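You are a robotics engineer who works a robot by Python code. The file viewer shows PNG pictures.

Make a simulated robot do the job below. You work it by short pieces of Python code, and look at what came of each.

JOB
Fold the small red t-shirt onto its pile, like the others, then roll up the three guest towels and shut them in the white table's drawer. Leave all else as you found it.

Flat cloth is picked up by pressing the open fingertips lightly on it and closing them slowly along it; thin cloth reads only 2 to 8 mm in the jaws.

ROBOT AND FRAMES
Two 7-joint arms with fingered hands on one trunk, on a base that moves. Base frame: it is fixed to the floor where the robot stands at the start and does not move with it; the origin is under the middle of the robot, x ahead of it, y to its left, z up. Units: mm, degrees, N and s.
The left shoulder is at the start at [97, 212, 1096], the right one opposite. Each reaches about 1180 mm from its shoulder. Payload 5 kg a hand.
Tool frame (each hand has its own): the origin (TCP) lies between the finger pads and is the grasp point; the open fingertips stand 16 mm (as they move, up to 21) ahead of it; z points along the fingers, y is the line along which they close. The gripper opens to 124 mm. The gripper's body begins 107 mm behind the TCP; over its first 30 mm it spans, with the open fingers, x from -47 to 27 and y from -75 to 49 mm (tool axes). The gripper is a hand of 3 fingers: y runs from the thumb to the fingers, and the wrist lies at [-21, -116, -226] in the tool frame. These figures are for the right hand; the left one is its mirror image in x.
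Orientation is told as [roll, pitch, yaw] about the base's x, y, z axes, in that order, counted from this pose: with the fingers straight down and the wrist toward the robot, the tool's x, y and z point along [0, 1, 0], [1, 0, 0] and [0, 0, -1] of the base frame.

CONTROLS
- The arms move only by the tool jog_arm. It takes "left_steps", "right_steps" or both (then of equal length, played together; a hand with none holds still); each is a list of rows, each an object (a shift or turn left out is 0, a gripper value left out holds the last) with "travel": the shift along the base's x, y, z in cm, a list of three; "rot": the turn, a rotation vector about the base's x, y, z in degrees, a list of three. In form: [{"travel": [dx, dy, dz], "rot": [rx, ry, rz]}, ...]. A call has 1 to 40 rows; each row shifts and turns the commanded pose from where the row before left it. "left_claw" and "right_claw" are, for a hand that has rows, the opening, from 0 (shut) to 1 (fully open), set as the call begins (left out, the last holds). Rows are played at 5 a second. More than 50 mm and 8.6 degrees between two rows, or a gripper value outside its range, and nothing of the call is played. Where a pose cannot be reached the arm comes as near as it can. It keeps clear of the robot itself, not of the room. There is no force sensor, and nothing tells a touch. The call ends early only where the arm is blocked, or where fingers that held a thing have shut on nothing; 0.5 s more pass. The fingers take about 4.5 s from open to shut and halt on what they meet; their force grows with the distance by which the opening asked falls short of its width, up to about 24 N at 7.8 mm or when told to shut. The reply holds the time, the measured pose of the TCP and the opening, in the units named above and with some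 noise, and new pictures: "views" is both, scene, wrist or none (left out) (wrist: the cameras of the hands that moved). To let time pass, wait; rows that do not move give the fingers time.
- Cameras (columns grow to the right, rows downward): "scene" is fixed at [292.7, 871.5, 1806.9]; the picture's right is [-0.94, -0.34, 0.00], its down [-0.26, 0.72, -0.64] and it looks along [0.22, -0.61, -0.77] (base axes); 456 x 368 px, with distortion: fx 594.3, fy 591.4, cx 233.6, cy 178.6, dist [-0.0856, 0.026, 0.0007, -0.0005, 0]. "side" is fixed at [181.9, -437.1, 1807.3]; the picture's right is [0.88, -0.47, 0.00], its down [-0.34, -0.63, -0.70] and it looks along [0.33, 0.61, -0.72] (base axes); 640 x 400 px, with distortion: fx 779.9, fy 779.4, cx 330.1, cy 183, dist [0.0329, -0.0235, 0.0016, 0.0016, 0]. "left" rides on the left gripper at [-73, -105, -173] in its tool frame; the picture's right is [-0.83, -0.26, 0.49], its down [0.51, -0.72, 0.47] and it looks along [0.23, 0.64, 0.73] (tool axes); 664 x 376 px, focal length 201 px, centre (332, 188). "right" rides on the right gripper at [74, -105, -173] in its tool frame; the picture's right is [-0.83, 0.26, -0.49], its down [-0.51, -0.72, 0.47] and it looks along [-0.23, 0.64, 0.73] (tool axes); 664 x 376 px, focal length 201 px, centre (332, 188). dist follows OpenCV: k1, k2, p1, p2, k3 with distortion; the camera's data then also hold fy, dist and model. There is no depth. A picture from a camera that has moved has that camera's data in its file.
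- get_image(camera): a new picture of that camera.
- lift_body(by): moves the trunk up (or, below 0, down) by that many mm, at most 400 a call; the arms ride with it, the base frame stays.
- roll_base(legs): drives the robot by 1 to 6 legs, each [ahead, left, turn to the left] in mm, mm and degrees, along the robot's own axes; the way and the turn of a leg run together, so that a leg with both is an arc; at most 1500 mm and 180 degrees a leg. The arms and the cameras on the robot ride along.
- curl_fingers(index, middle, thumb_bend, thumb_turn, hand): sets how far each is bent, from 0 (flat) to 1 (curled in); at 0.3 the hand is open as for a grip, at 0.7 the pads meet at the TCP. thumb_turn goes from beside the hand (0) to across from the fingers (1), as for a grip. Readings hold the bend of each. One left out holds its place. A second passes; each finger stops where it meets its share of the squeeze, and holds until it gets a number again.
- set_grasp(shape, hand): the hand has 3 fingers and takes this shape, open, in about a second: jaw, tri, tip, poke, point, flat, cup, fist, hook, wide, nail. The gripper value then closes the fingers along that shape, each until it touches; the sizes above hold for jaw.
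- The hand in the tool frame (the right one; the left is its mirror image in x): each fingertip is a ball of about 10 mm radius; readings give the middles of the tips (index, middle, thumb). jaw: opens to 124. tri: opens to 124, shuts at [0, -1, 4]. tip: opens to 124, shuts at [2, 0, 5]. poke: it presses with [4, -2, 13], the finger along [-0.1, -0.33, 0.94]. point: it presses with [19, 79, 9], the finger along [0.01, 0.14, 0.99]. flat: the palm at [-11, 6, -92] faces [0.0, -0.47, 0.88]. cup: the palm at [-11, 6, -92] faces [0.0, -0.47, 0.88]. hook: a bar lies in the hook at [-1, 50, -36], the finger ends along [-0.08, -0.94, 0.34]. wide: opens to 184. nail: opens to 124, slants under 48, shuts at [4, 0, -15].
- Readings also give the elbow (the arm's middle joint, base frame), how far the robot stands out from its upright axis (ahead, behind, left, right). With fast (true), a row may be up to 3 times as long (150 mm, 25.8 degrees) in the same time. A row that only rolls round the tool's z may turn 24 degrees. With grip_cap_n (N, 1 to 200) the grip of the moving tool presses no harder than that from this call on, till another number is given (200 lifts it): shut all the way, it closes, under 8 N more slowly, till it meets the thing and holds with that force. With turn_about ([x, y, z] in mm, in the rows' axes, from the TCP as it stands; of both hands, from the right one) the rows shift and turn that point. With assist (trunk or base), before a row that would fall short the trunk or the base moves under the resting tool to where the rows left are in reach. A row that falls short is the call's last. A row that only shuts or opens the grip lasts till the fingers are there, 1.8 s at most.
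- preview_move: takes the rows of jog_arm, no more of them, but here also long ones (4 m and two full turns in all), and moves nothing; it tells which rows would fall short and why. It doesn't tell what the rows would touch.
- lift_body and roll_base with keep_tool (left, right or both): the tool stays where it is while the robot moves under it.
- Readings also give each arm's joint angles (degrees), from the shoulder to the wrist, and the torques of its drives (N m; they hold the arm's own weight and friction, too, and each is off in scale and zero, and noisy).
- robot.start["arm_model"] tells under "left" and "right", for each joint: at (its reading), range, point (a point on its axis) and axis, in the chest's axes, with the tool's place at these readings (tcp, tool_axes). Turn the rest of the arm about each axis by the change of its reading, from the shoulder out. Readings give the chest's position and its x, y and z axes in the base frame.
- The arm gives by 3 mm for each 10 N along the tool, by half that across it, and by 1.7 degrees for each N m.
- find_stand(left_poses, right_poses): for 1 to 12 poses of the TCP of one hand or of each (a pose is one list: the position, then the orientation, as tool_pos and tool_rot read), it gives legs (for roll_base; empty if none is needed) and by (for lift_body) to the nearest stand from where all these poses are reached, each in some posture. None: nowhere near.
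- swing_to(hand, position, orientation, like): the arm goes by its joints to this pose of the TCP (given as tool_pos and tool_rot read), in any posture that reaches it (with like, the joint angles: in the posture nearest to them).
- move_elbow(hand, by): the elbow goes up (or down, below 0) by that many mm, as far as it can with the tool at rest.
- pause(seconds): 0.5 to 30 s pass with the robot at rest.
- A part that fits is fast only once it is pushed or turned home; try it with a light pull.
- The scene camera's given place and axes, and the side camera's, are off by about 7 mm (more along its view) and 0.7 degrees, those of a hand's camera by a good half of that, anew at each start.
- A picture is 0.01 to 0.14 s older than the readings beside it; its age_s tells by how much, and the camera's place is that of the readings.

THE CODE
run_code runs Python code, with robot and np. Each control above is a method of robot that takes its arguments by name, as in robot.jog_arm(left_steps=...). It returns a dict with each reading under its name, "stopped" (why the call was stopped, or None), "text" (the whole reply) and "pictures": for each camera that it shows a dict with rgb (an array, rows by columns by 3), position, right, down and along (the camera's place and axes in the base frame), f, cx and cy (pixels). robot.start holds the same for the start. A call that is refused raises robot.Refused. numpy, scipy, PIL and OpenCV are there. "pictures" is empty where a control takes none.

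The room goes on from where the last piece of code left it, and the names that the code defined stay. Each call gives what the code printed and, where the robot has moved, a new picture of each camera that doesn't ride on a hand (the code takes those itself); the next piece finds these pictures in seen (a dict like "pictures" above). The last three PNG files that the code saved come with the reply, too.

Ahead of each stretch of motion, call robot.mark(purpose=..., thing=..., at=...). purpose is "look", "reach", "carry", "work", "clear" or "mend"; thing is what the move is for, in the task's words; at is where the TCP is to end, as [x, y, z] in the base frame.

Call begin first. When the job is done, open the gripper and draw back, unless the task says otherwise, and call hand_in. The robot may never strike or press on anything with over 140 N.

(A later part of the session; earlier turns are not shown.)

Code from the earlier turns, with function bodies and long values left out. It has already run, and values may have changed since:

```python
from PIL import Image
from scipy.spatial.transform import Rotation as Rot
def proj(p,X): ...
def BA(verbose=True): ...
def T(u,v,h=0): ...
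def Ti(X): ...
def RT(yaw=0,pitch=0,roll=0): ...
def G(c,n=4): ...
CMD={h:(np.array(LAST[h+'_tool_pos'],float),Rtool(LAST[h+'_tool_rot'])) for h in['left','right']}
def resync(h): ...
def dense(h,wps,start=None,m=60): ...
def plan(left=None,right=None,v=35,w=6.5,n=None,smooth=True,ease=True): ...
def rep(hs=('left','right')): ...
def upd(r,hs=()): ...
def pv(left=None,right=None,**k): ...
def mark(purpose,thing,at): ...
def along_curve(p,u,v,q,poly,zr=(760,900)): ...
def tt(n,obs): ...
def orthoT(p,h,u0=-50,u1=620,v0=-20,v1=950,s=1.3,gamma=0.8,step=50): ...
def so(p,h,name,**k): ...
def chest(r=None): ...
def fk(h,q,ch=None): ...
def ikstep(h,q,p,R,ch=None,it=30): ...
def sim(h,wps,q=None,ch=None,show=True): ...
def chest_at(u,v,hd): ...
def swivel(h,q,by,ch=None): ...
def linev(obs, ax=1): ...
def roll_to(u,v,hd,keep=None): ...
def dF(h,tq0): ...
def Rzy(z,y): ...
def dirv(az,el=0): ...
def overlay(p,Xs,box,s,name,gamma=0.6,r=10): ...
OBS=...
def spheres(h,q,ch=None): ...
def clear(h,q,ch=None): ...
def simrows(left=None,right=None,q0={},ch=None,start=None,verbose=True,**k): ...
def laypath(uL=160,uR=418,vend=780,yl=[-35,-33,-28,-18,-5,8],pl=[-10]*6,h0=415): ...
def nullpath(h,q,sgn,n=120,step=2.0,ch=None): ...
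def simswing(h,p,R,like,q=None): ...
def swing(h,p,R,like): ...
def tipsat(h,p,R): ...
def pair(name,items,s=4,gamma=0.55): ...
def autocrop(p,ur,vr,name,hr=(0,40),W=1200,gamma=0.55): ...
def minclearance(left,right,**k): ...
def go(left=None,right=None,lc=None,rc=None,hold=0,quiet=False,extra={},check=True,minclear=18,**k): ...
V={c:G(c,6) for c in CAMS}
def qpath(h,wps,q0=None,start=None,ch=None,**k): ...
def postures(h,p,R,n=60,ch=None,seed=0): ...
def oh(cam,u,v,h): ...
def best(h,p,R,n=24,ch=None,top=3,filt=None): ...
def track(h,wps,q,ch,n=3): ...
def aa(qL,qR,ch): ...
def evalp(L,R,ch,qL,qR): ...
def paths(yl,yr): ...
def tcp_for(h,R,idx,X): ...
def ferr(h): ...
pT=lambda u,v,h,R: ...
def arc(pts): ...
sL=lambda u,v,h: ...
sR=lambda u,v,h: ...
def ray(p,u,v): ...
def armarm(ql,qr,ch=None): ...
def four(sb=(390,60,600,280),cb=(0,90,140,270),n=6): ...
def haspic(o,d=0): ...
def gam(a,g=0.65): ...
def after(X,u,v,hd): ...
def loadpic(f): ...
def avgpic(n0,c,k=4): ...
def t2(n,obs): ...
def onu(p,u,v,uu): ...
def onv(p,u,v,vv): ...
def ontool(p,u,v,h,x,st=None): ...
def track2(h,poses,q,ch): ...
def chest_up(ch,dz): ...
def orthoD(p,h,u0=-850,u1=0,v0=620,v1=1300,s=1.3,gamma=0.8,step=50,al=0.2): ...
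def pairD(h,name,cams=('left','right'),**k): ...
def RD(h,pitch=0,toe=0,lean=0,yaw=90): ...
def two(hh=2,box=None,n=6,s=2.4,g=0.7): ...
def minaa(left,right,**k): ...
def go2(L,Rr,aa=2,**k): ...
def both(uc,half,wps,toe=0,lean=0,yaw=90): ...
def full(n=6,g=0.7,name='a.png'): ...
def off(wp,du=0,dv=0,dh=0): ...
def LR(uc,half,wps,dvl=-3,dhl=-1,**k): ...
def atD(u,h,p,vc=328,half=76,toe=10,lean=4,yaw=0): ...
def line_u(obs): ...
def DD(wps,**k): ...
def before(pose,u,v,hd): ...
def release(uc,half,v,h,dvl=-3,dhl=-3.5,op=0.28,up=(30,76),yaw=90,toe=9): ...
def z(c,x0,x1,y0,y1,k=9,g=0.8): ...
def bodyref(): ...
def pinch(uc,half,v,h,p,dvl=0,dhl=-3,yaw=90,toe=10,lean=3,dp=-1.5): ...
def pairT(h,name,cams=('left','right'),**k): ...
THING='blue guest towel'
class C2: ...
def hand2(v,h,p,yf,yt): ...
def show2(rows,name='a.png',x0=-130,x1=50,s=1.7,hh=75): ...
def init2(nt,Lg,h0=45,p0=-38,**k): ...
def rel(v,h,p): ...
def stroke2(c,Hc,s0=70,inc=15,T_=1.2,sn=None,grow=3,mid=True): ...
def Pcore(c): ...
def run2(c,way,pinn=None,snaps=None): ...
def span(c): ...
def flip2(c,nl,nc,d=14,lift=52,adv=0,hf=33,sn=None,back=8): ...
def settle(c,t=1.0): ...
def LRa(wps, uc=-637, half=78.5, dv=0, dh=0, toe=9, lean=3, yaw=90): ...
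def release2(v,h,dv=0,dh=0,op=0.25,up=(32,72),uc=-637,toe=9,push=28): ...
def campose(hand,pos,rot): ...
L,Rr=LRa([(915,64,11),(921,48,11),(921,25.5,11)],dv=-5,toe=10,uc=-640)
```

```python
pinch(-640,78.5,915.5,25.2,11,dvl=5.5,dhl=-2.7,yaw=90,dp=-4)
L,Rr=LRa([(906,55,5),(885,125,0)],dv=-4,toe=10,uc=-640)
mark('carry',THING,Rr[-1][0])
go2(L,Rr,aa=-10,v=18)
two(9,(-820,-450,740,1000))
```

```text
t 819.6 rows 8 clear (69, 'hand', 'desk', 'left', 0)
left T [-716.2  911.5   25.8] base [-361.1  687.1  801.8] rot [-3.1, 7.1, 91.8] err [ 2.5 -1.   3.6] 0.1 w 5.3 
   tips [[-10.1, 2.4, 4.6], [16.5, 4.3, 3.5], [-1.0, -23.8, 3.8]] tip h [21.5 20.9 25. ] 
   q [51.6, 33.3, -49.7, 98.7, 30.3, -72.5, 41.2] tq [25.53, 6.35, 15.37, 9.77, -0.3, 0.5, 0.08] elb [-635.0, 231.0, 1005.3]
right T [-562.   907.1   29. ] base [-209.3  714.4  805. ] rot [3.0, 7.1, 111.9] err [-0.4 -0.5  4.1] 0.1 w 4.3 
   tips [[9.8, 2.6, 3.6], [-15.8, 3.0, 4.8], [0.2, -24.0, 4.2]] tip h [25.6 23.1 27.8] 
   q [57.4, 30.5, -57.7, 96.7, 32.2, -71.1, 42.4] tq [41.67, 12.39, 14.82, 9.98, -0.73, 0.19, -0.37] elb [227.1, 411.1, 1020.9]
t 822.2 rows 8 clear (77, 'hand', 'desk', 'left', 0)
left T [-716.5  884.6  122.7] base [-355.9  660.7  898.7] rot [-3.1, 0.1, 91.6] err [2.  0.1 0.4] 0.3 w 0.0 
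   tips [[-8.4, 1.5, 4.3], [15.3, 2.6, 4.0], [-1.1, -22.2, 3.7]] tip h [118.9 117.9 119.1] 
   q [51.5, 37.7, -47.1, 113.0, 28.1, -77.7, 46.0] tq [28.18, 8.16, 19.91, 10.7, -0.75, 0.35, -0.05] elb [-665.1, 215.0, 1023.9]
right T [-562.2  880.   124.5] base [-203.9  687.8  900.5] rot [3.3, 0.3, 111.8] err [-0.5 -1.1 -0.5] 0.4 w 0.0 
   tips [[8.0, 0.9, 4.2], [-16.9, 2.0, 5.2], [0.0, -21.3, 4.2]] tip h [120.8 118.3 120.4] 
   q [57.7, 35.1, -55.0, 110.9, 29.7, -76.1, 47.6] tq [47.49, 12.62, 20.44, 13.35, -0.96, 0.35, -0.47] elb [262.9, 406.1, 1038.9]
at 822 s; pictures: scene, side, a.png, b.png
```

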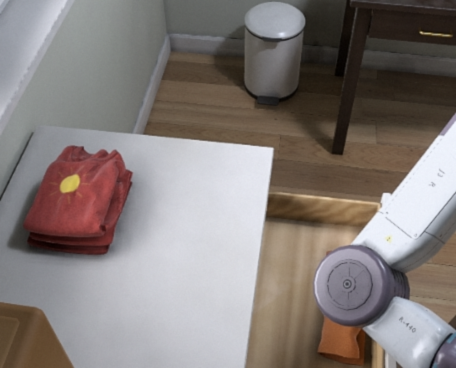

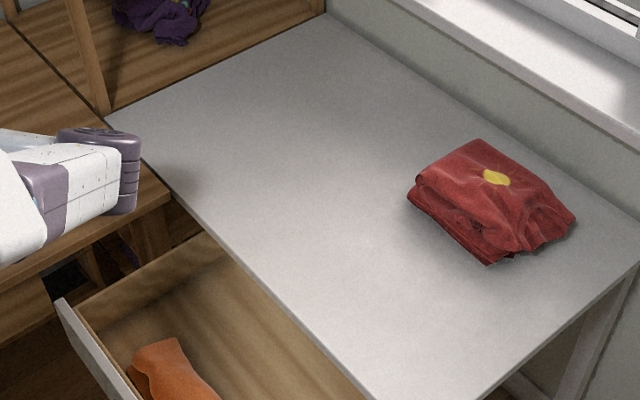

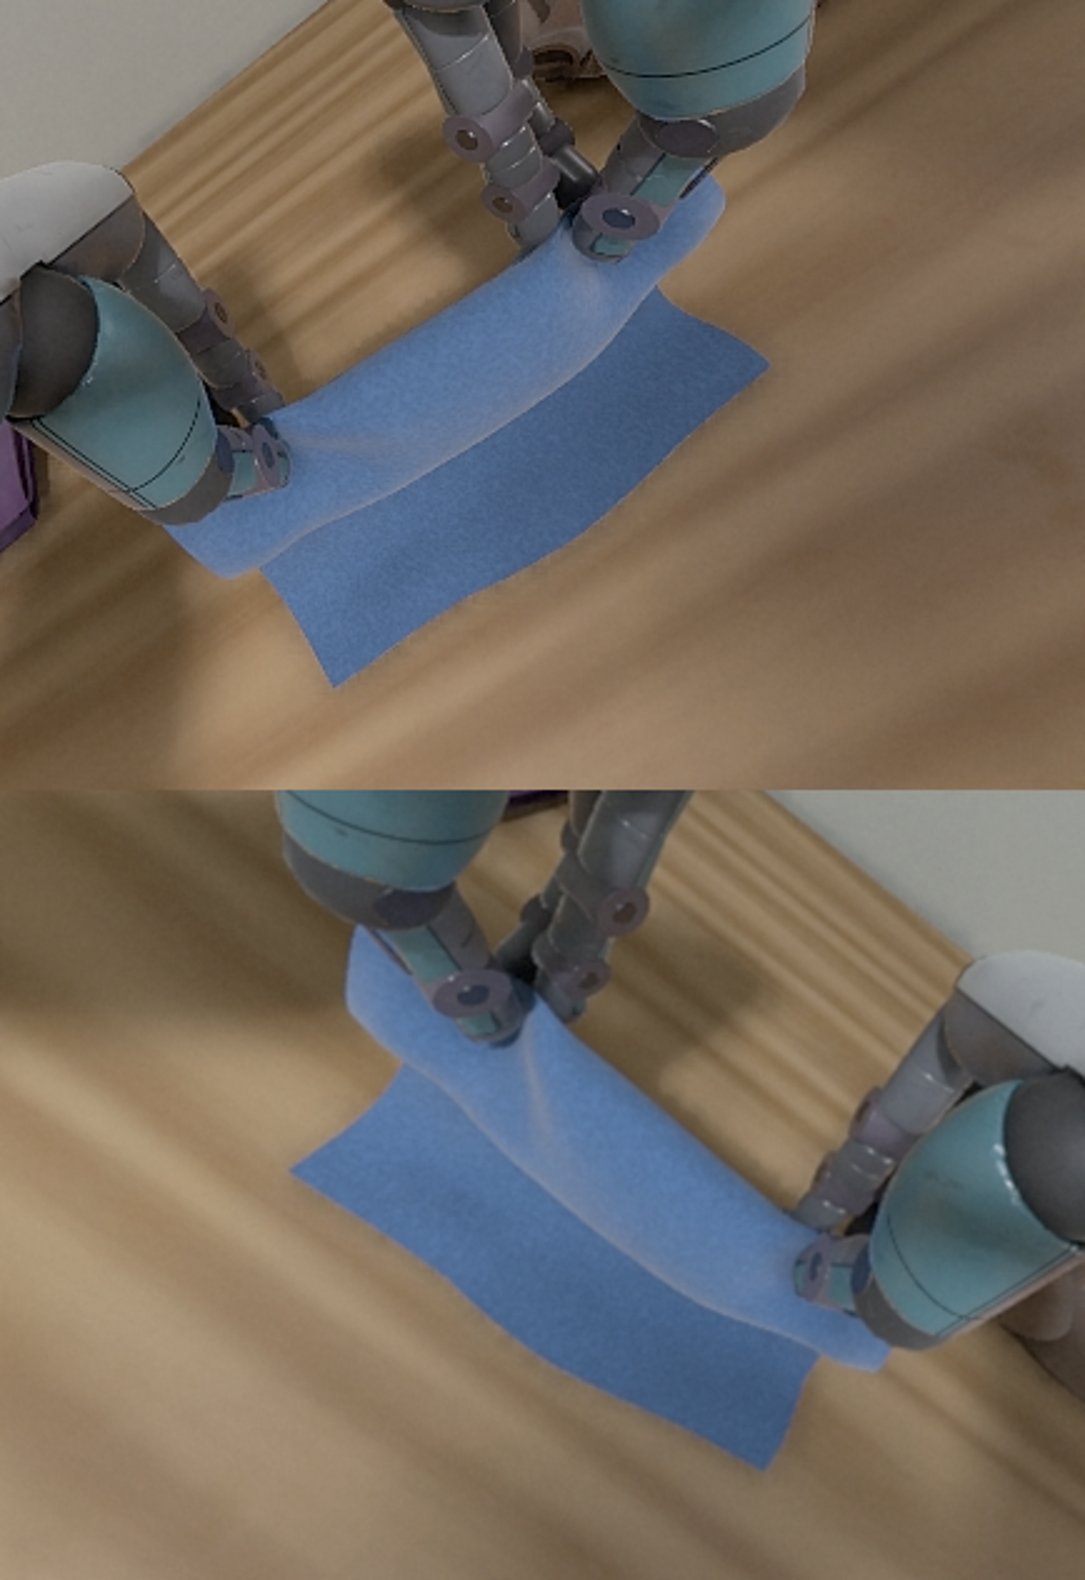

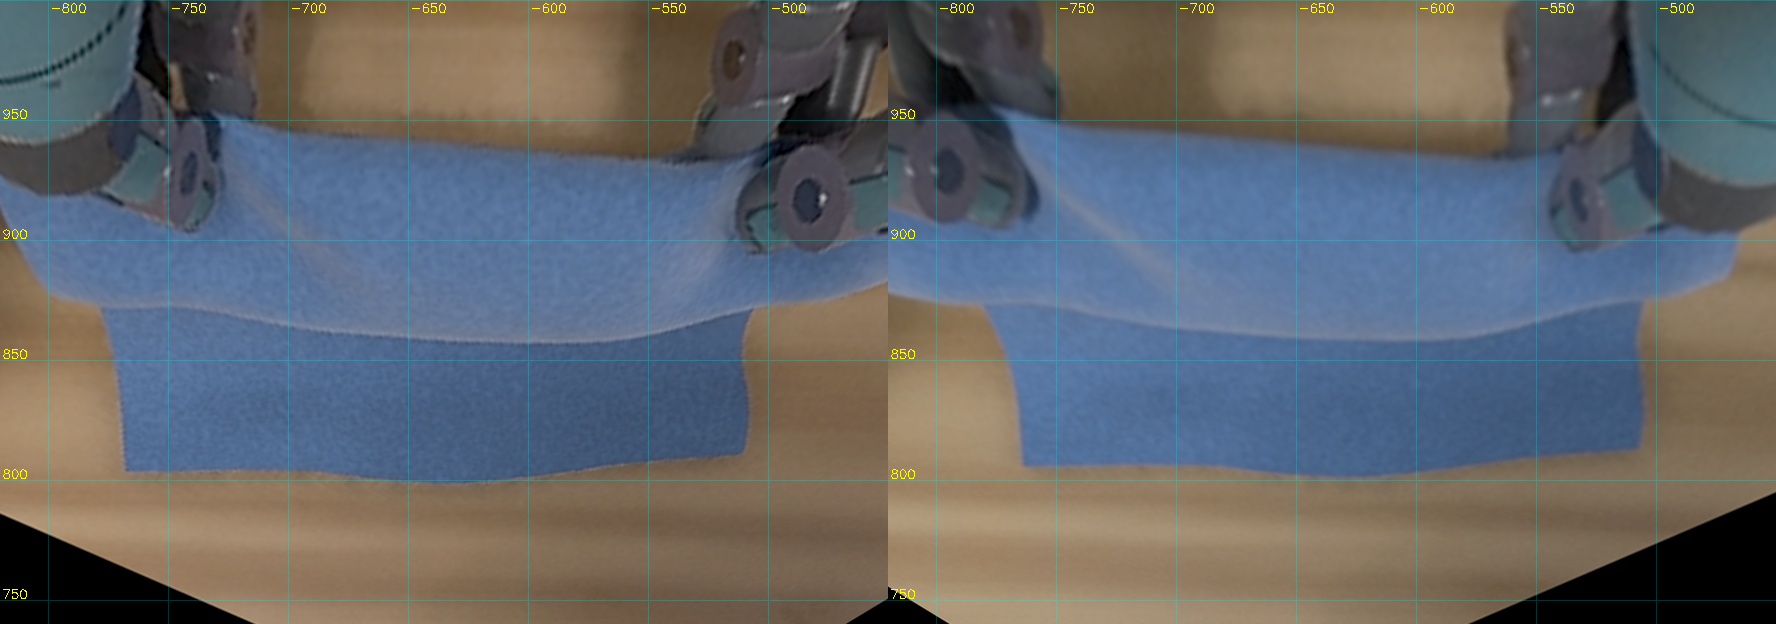

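```python
Ld,Rd=DD([(-135,190,-3)],half=78,lean=3,vc=326)
bl=before(Ld[0],-790,215,10);br=before(Rd[0],-790,215,10)
print(Ti(bl[0]).round(0),Ti(br[0]).round(0))
mark('carry',THING,Rd[0][0])
go2([bl],[br],aa=-10,v=22,quiet=True)
roll_to(-790,215,10)
V['scene']=G('scene',4)
Image.fromarray(z('scene',235,435,150,368,k=6)).save('a.png')
for pt in [(-135,455,150),(-135,455,100),(-135,455,50),(-135,455,20),(-170,455,50)]:
    print(pt,((proj(V['scene'],T(*pt)[None])[0]-[235,150])*6).round())
```

```text
[-680.  887.  190.] [-528.  853.  190.]
t 828.0 base [-292.7, -9.3, 21.9] [-792.  216.    0.] 10.1 chest [-274.6, -1.4, 1338.9] [[0.8895, 0.3561, -0.2863], [-0.3717, 0.9283, -0.0003], [0.2657, 0.1067, 0.9581]] [740.0, 260.0, 570.0, 570.0]
left T [-136.6  401.   190. ] base [310.9 306.3 966. ] rot [-3.0, -3.1, 1.7] err [0. 0. 0.] 0.0 w 0.0 
   tips [[-8.4, 4.2, 5.5], [14.9, 0.8, 4.6], [-4.5, -20.8, 3.9]] tip h [185.2 184.7 185.2] 
   q [56.8, 36.9, -46.8, 115.1, 35.9, -76.5, 36.2] tq [28.83, 6.95, 21.36, 9.13, -0.76, 0.78, -0.08] elb [-178.9, 551.9, 1045.2]
right T [-137.1  246.9  189.7] base [342.1 155.4 965.7] rot [3.0, -2.8, 21.9] err [0. 0. 0.] 0.0 w 0.0 
   tips [[7.9, -0.6, 4.2], [-13.9, 2.7, 6.2], [-3.9, -21.1, 2.7]] tip h [185.9 182.9 185.8] 
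   q [57.4, 37.9, -51.5, 121.1, 24.6, -88.1, 59.5] tq [43.86, 13.54, 18.76, 10.88, -1.34, -0.12, -0.39] elb [178.0, -340.9, 1049.0]
(-135, 455, 150) [581. 849.]
(-135, 455, 100) [559. 933.]
(-135, 455, 50) [ 538. 1011.]
(-135, 455, 20) [ 527. 1055.]
(-170, 455, 50) [ 655. 1025.]
at 829 s; pictures: scene, side, a.png
```

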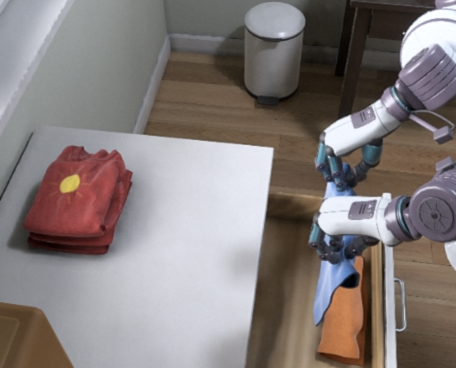

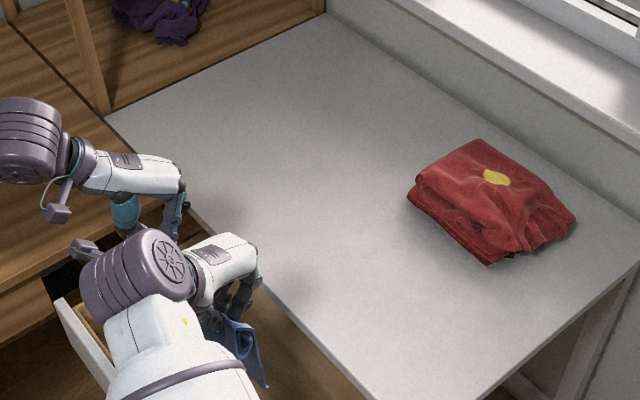

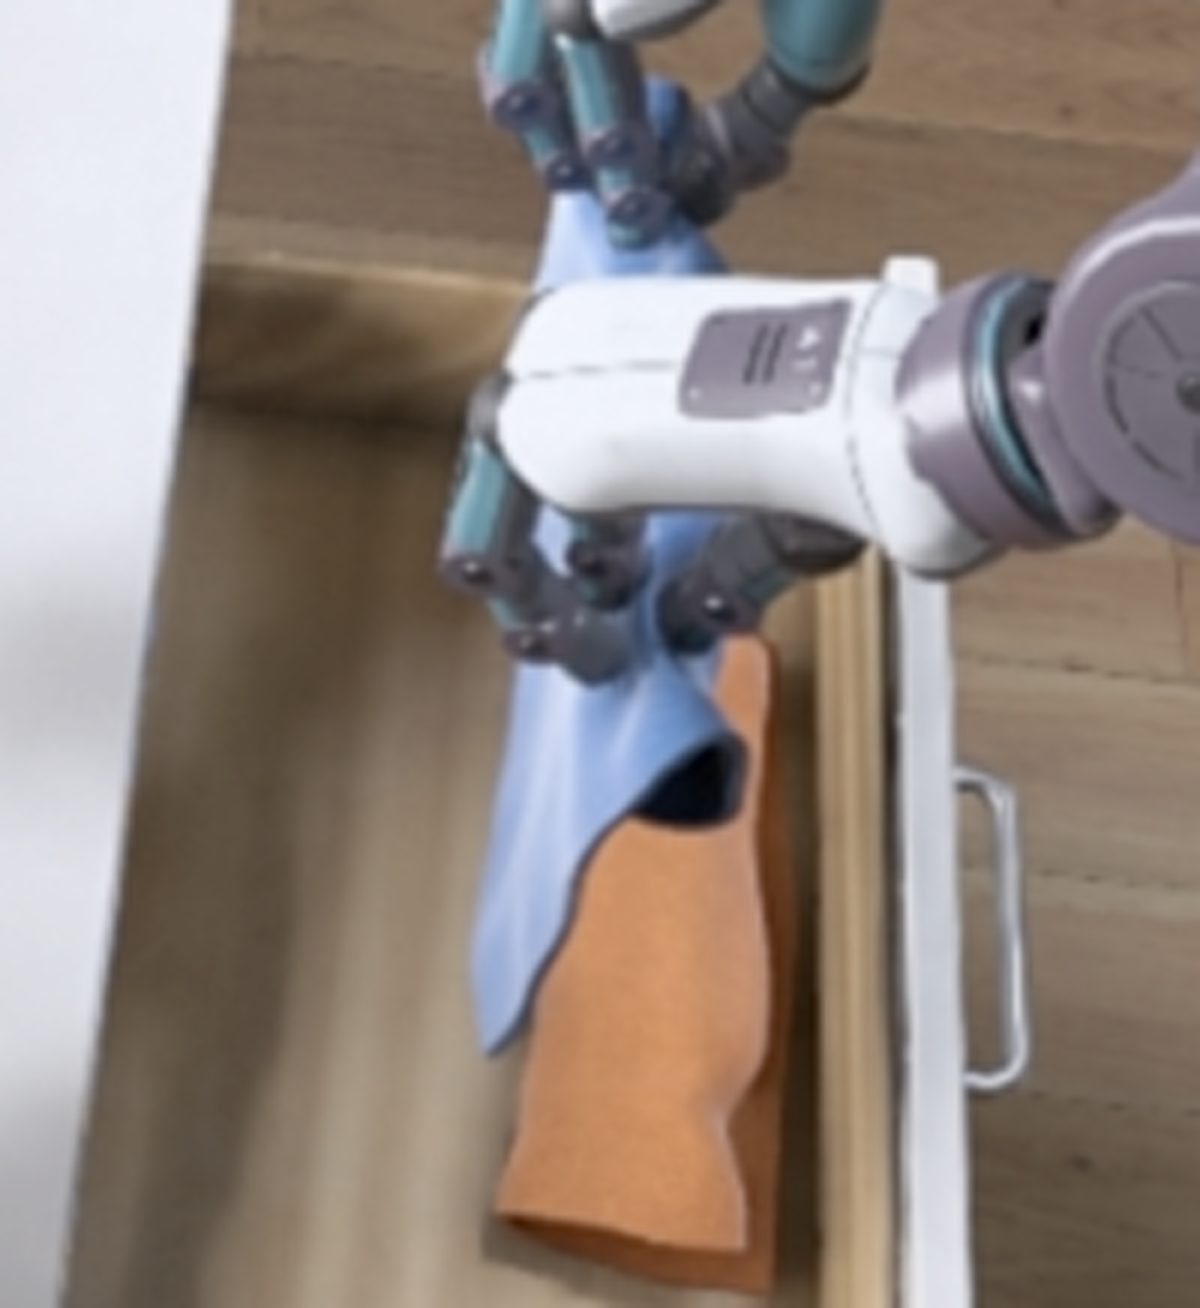

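```python
def DDa(wps,vc=326,half=78,toe=9,lean=3,dul=-3):
    L,Rr=DD(wps,half=half,lean=lean,vc=vc,toe=toe);return off(L,du=dul,dh=-2.7),Rr
L,Rr=DDa([(-133,70,-3),(-127,38,-4),(-100,9,-9),(-70,-24,-18),(-46,-52,-27),(-35,-64,-31)])
simrows(L,Rr,v=20)
def knuck(L,Rr):
    o,e=plan(L,Rr,v=20);out=[]
    for h in e:
        p,R=CMD[h];sg=1 if h=='right' else -1;m=(999,)
        for i,row in enumerate(o[h+'_steps']):
            p=p+np.array(row['travel'])*10;R=Rot.from_rotvec(row['rot'],degrees=True).as_matrix()@R
            for x in (10,-18):
              for y,zz,r in ((5,4,10),(22,-18,11),(34,-42,12),(40,-92,14)):
                c=Ti(p+R@np.array([sg*x,y,zz]));d=np.linalg.norm(c-np.clip(c,[0,0,-26],[590,905,0]))-r;m=min(m,(round(d,1),i,y))
        out.append((h,m))
    return out
print(knuck(L,Rr))
```

```text
left 17 rows err 0.1 clear (24, 'wrist', 'dfront', 16) q [ 36.  24. -41.  83.  -5. -20.  41.] elb [-651.  629.  143.] wr [-245.  470.   66.]
right 17 rows err 0.1 clear (24, 'hand', 'table', 16) q [ 39.  30. -54.  90. -32. -44.  83.] elb [-503. -163.  166.] wr [-242.  182.   69.]
  arm-arm (10, 'cam', 'cam', 6)
[('left', (np.float64(14.9), 16, 34)), ('right', (np.float64(11.9), 16, 34))]
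at 829 s; pictures: none, as the robot has not moved
```

```python
L,Rr=DDa([(-133,70,-3),(-127,38,-4),(-100,9,-9),(-70,-24,-18),(-50,-47,-26)])
mark('carry',THING,Rr[-1][0])
go2(L,Rr,aa=-10,v=20,minclear=12)
full();V['scene']=G('scene',8)
pairT(-129,'b.png',cams=('left','right','scene'),u0=-250,u1=20,v0=140,v1=520,s=2.0,gamma=0.7)
Image.fromarray(z('scene',245,385,215,368,k=8)).save('c.png')
```

```text
t 832.7 rows 15 clear (39, 'hand', 'table', 'right', 14)
left T [-52.6 403.2 -49.4] base [392.7 325.7 726.6] rot [-3.0, -25.6, 2.8] err [ 0.6 -0.7  0.3] 0.4 w 0.0 
   tips [[-9.3, 4.6, 5.8], [14.8, 2.1, 4.5], [-4.9, -19.9, 3.8]] tip h [-52.2 -53.2 -61.2] 
   q [38.1, 27.1, -44.9, 88.4, 2.4, -28.5, 39.2] tq [25.72, 5.15, 15.96, 16.44, -0.34, 1.27, 0.09] elb [-237.1, 451.9, 936.0]
right T [-50.4 247.7 -46.2] base [426.7 174.  729.8] rot [2.9, -25.8, 20.7] err [-0.4 -0.4  0.8] 0.3 w 0.0 
   tips [[8.1, 1.2, 4.5], [-14.5, 3.6, 5.5], [-3.5, -19.5, 3.5]] tip h [-49.4 -50.2 -58. ] 
   q [40.5, 31.7, -55.7, 94.8, -21.5, -49.4, 76.2] tq [37.67, 13.15, 15.82, 16.74, -0.96, -0.06, -0.33] elb [82.2, -331.0, 955.1]
at 833 s; pictures: scene, side, a.png, b.png, c.png
```

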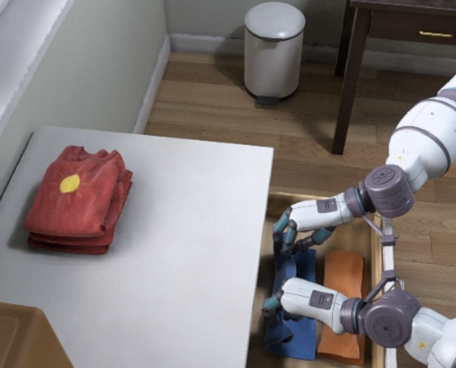

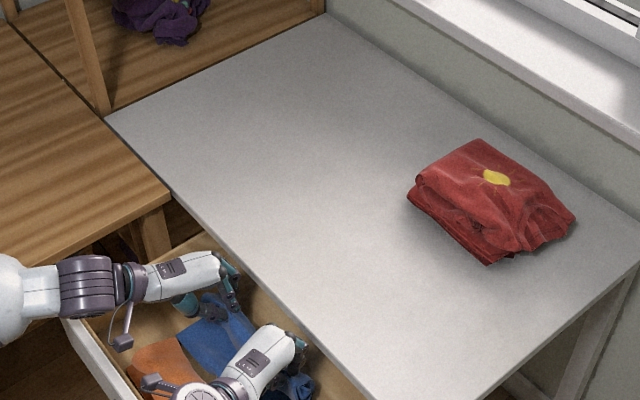

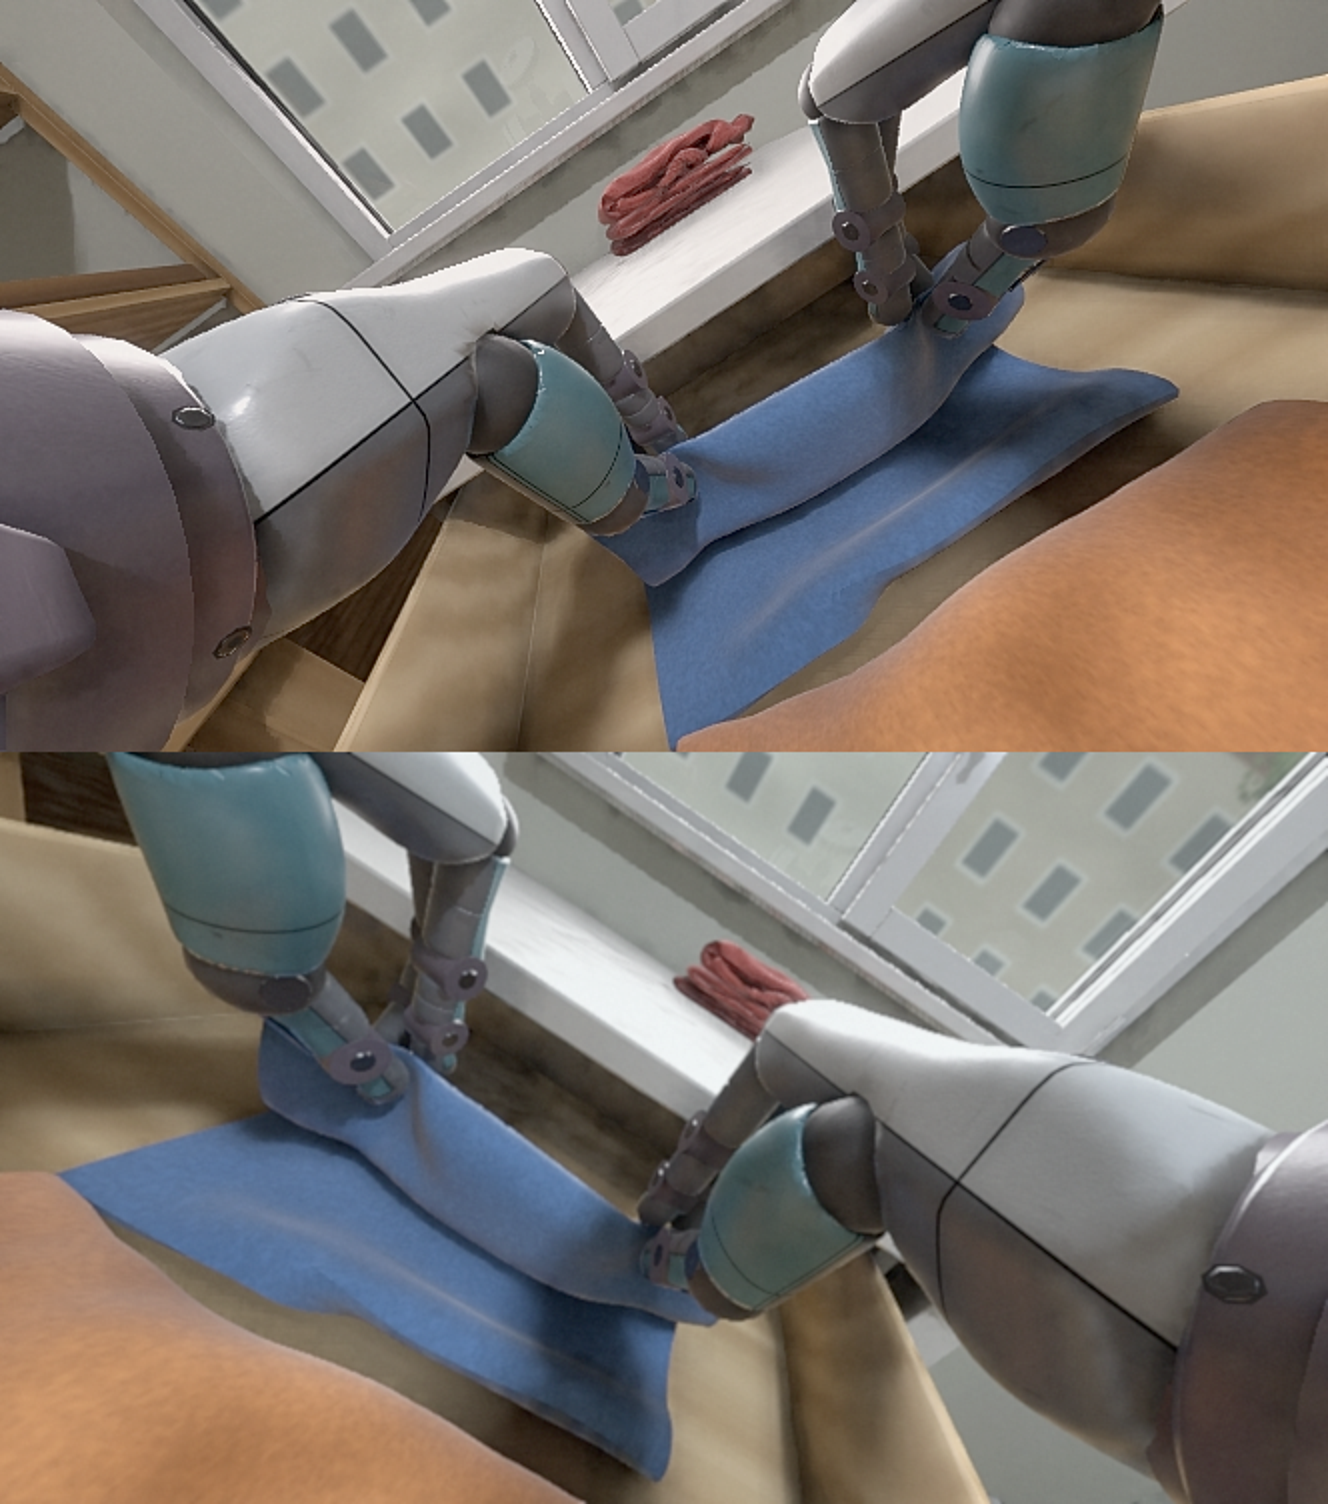

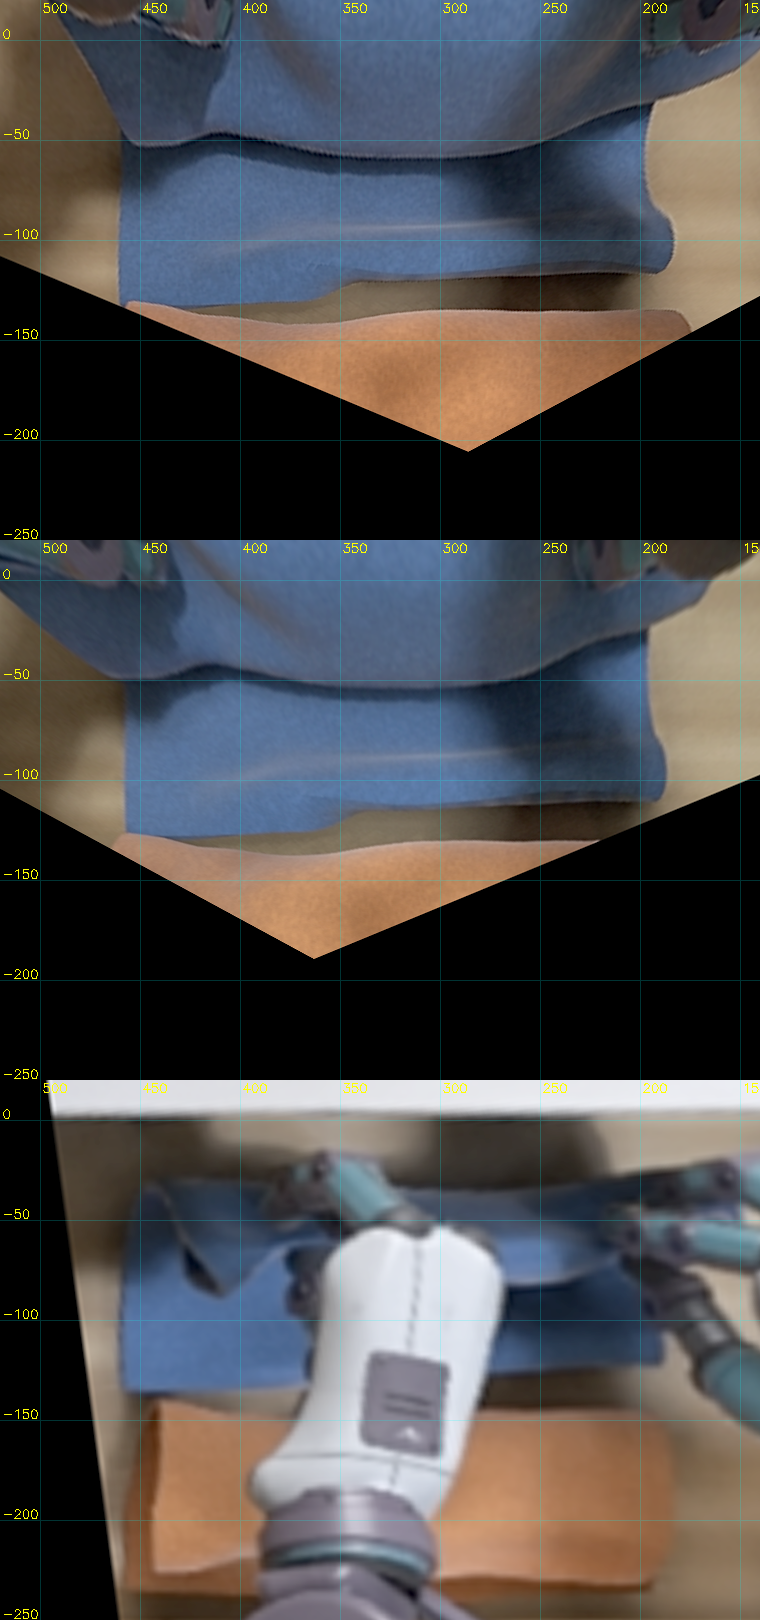

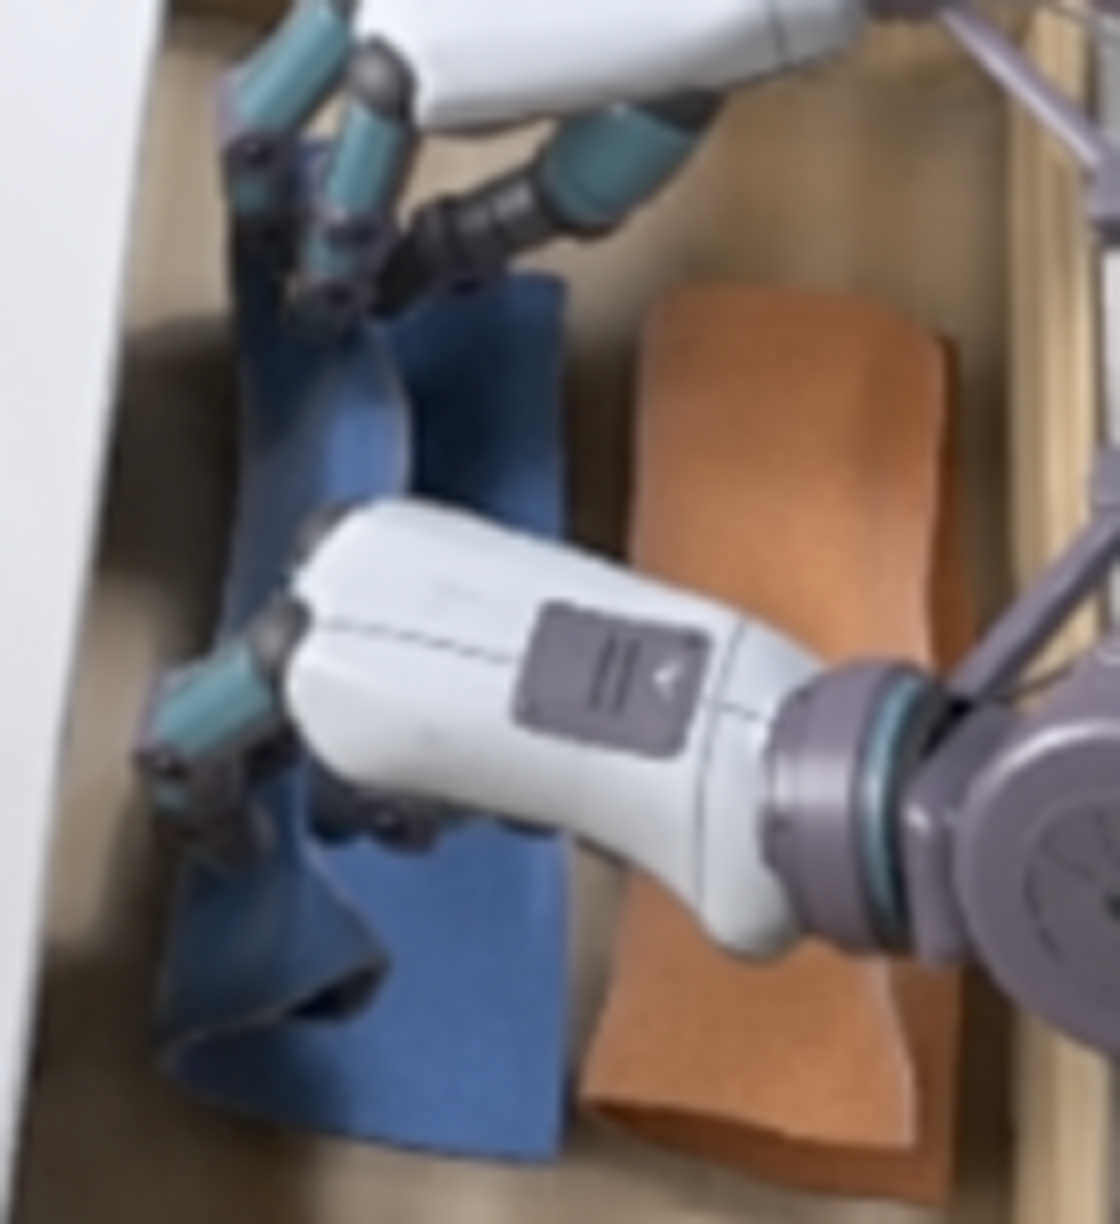

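```python
full(name='a.png')
pairT(-120,'b.png',u0=-280,u1=60,v0=150,v1=500,s=2.4,gamma=0.6)
for c in ['scene','side']: V[c]=G(c,4)
Image.fromarray(np.vstack([np.array(Image.fromarray(V['side']['rgb']).resize((1280,800),Image.BICUBIC)),np.array(Image.fromarray(V['scene']['rgb']).resize((1280,1033),Image.BICUBIC))])).save('c.png')
print(OBS)
```

```text
{'post': ([0, 912, 0], [35, 950, 900]), 'board1': ([0, 912, 275], [590, 1380, 305]), 'board2': ([0, 912, 585], [590, 1380, 615]), 'post2': ([555, 912, 0], [590, 950, 900]), 'table': ([0, 0, -30], [590, 905, 3]), 'desk': ([-1270, 640, -150], [0, 1380, 0]), 'towels': ([-430, 670, 0], [-20, 1220, 40]), 'sill': ([535, -300, 172], [700, 790, 202]), 'wall': ([592, -900, -800], [900, 1500, 172]), 'wall2': ([592, -900, 172], [900, 1500, 1500]), 'purple': ([-1250, 980, 0], [-910, 1350, 60]), 'pile': ([295, 100, 0], [487, 352, 88]), 'wall3': ([-1500, 1395, -800], [600, 1600, 1500]), 'wshelf': ([-1250, 1100, 670], [0, 1400, 720]), 'dfront': ([-282, 75, -150], [-249, 572, -30]), 'dleft': ([-280, 545, -150], [0, 560, -36]), 'dright': ([-280, 98, -150], [0, 113, -36]), 'handle': ([-317, 265, -96], [-280, 392, -84])}
at 833 s; pictures: a.png, b.png, c.png
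```

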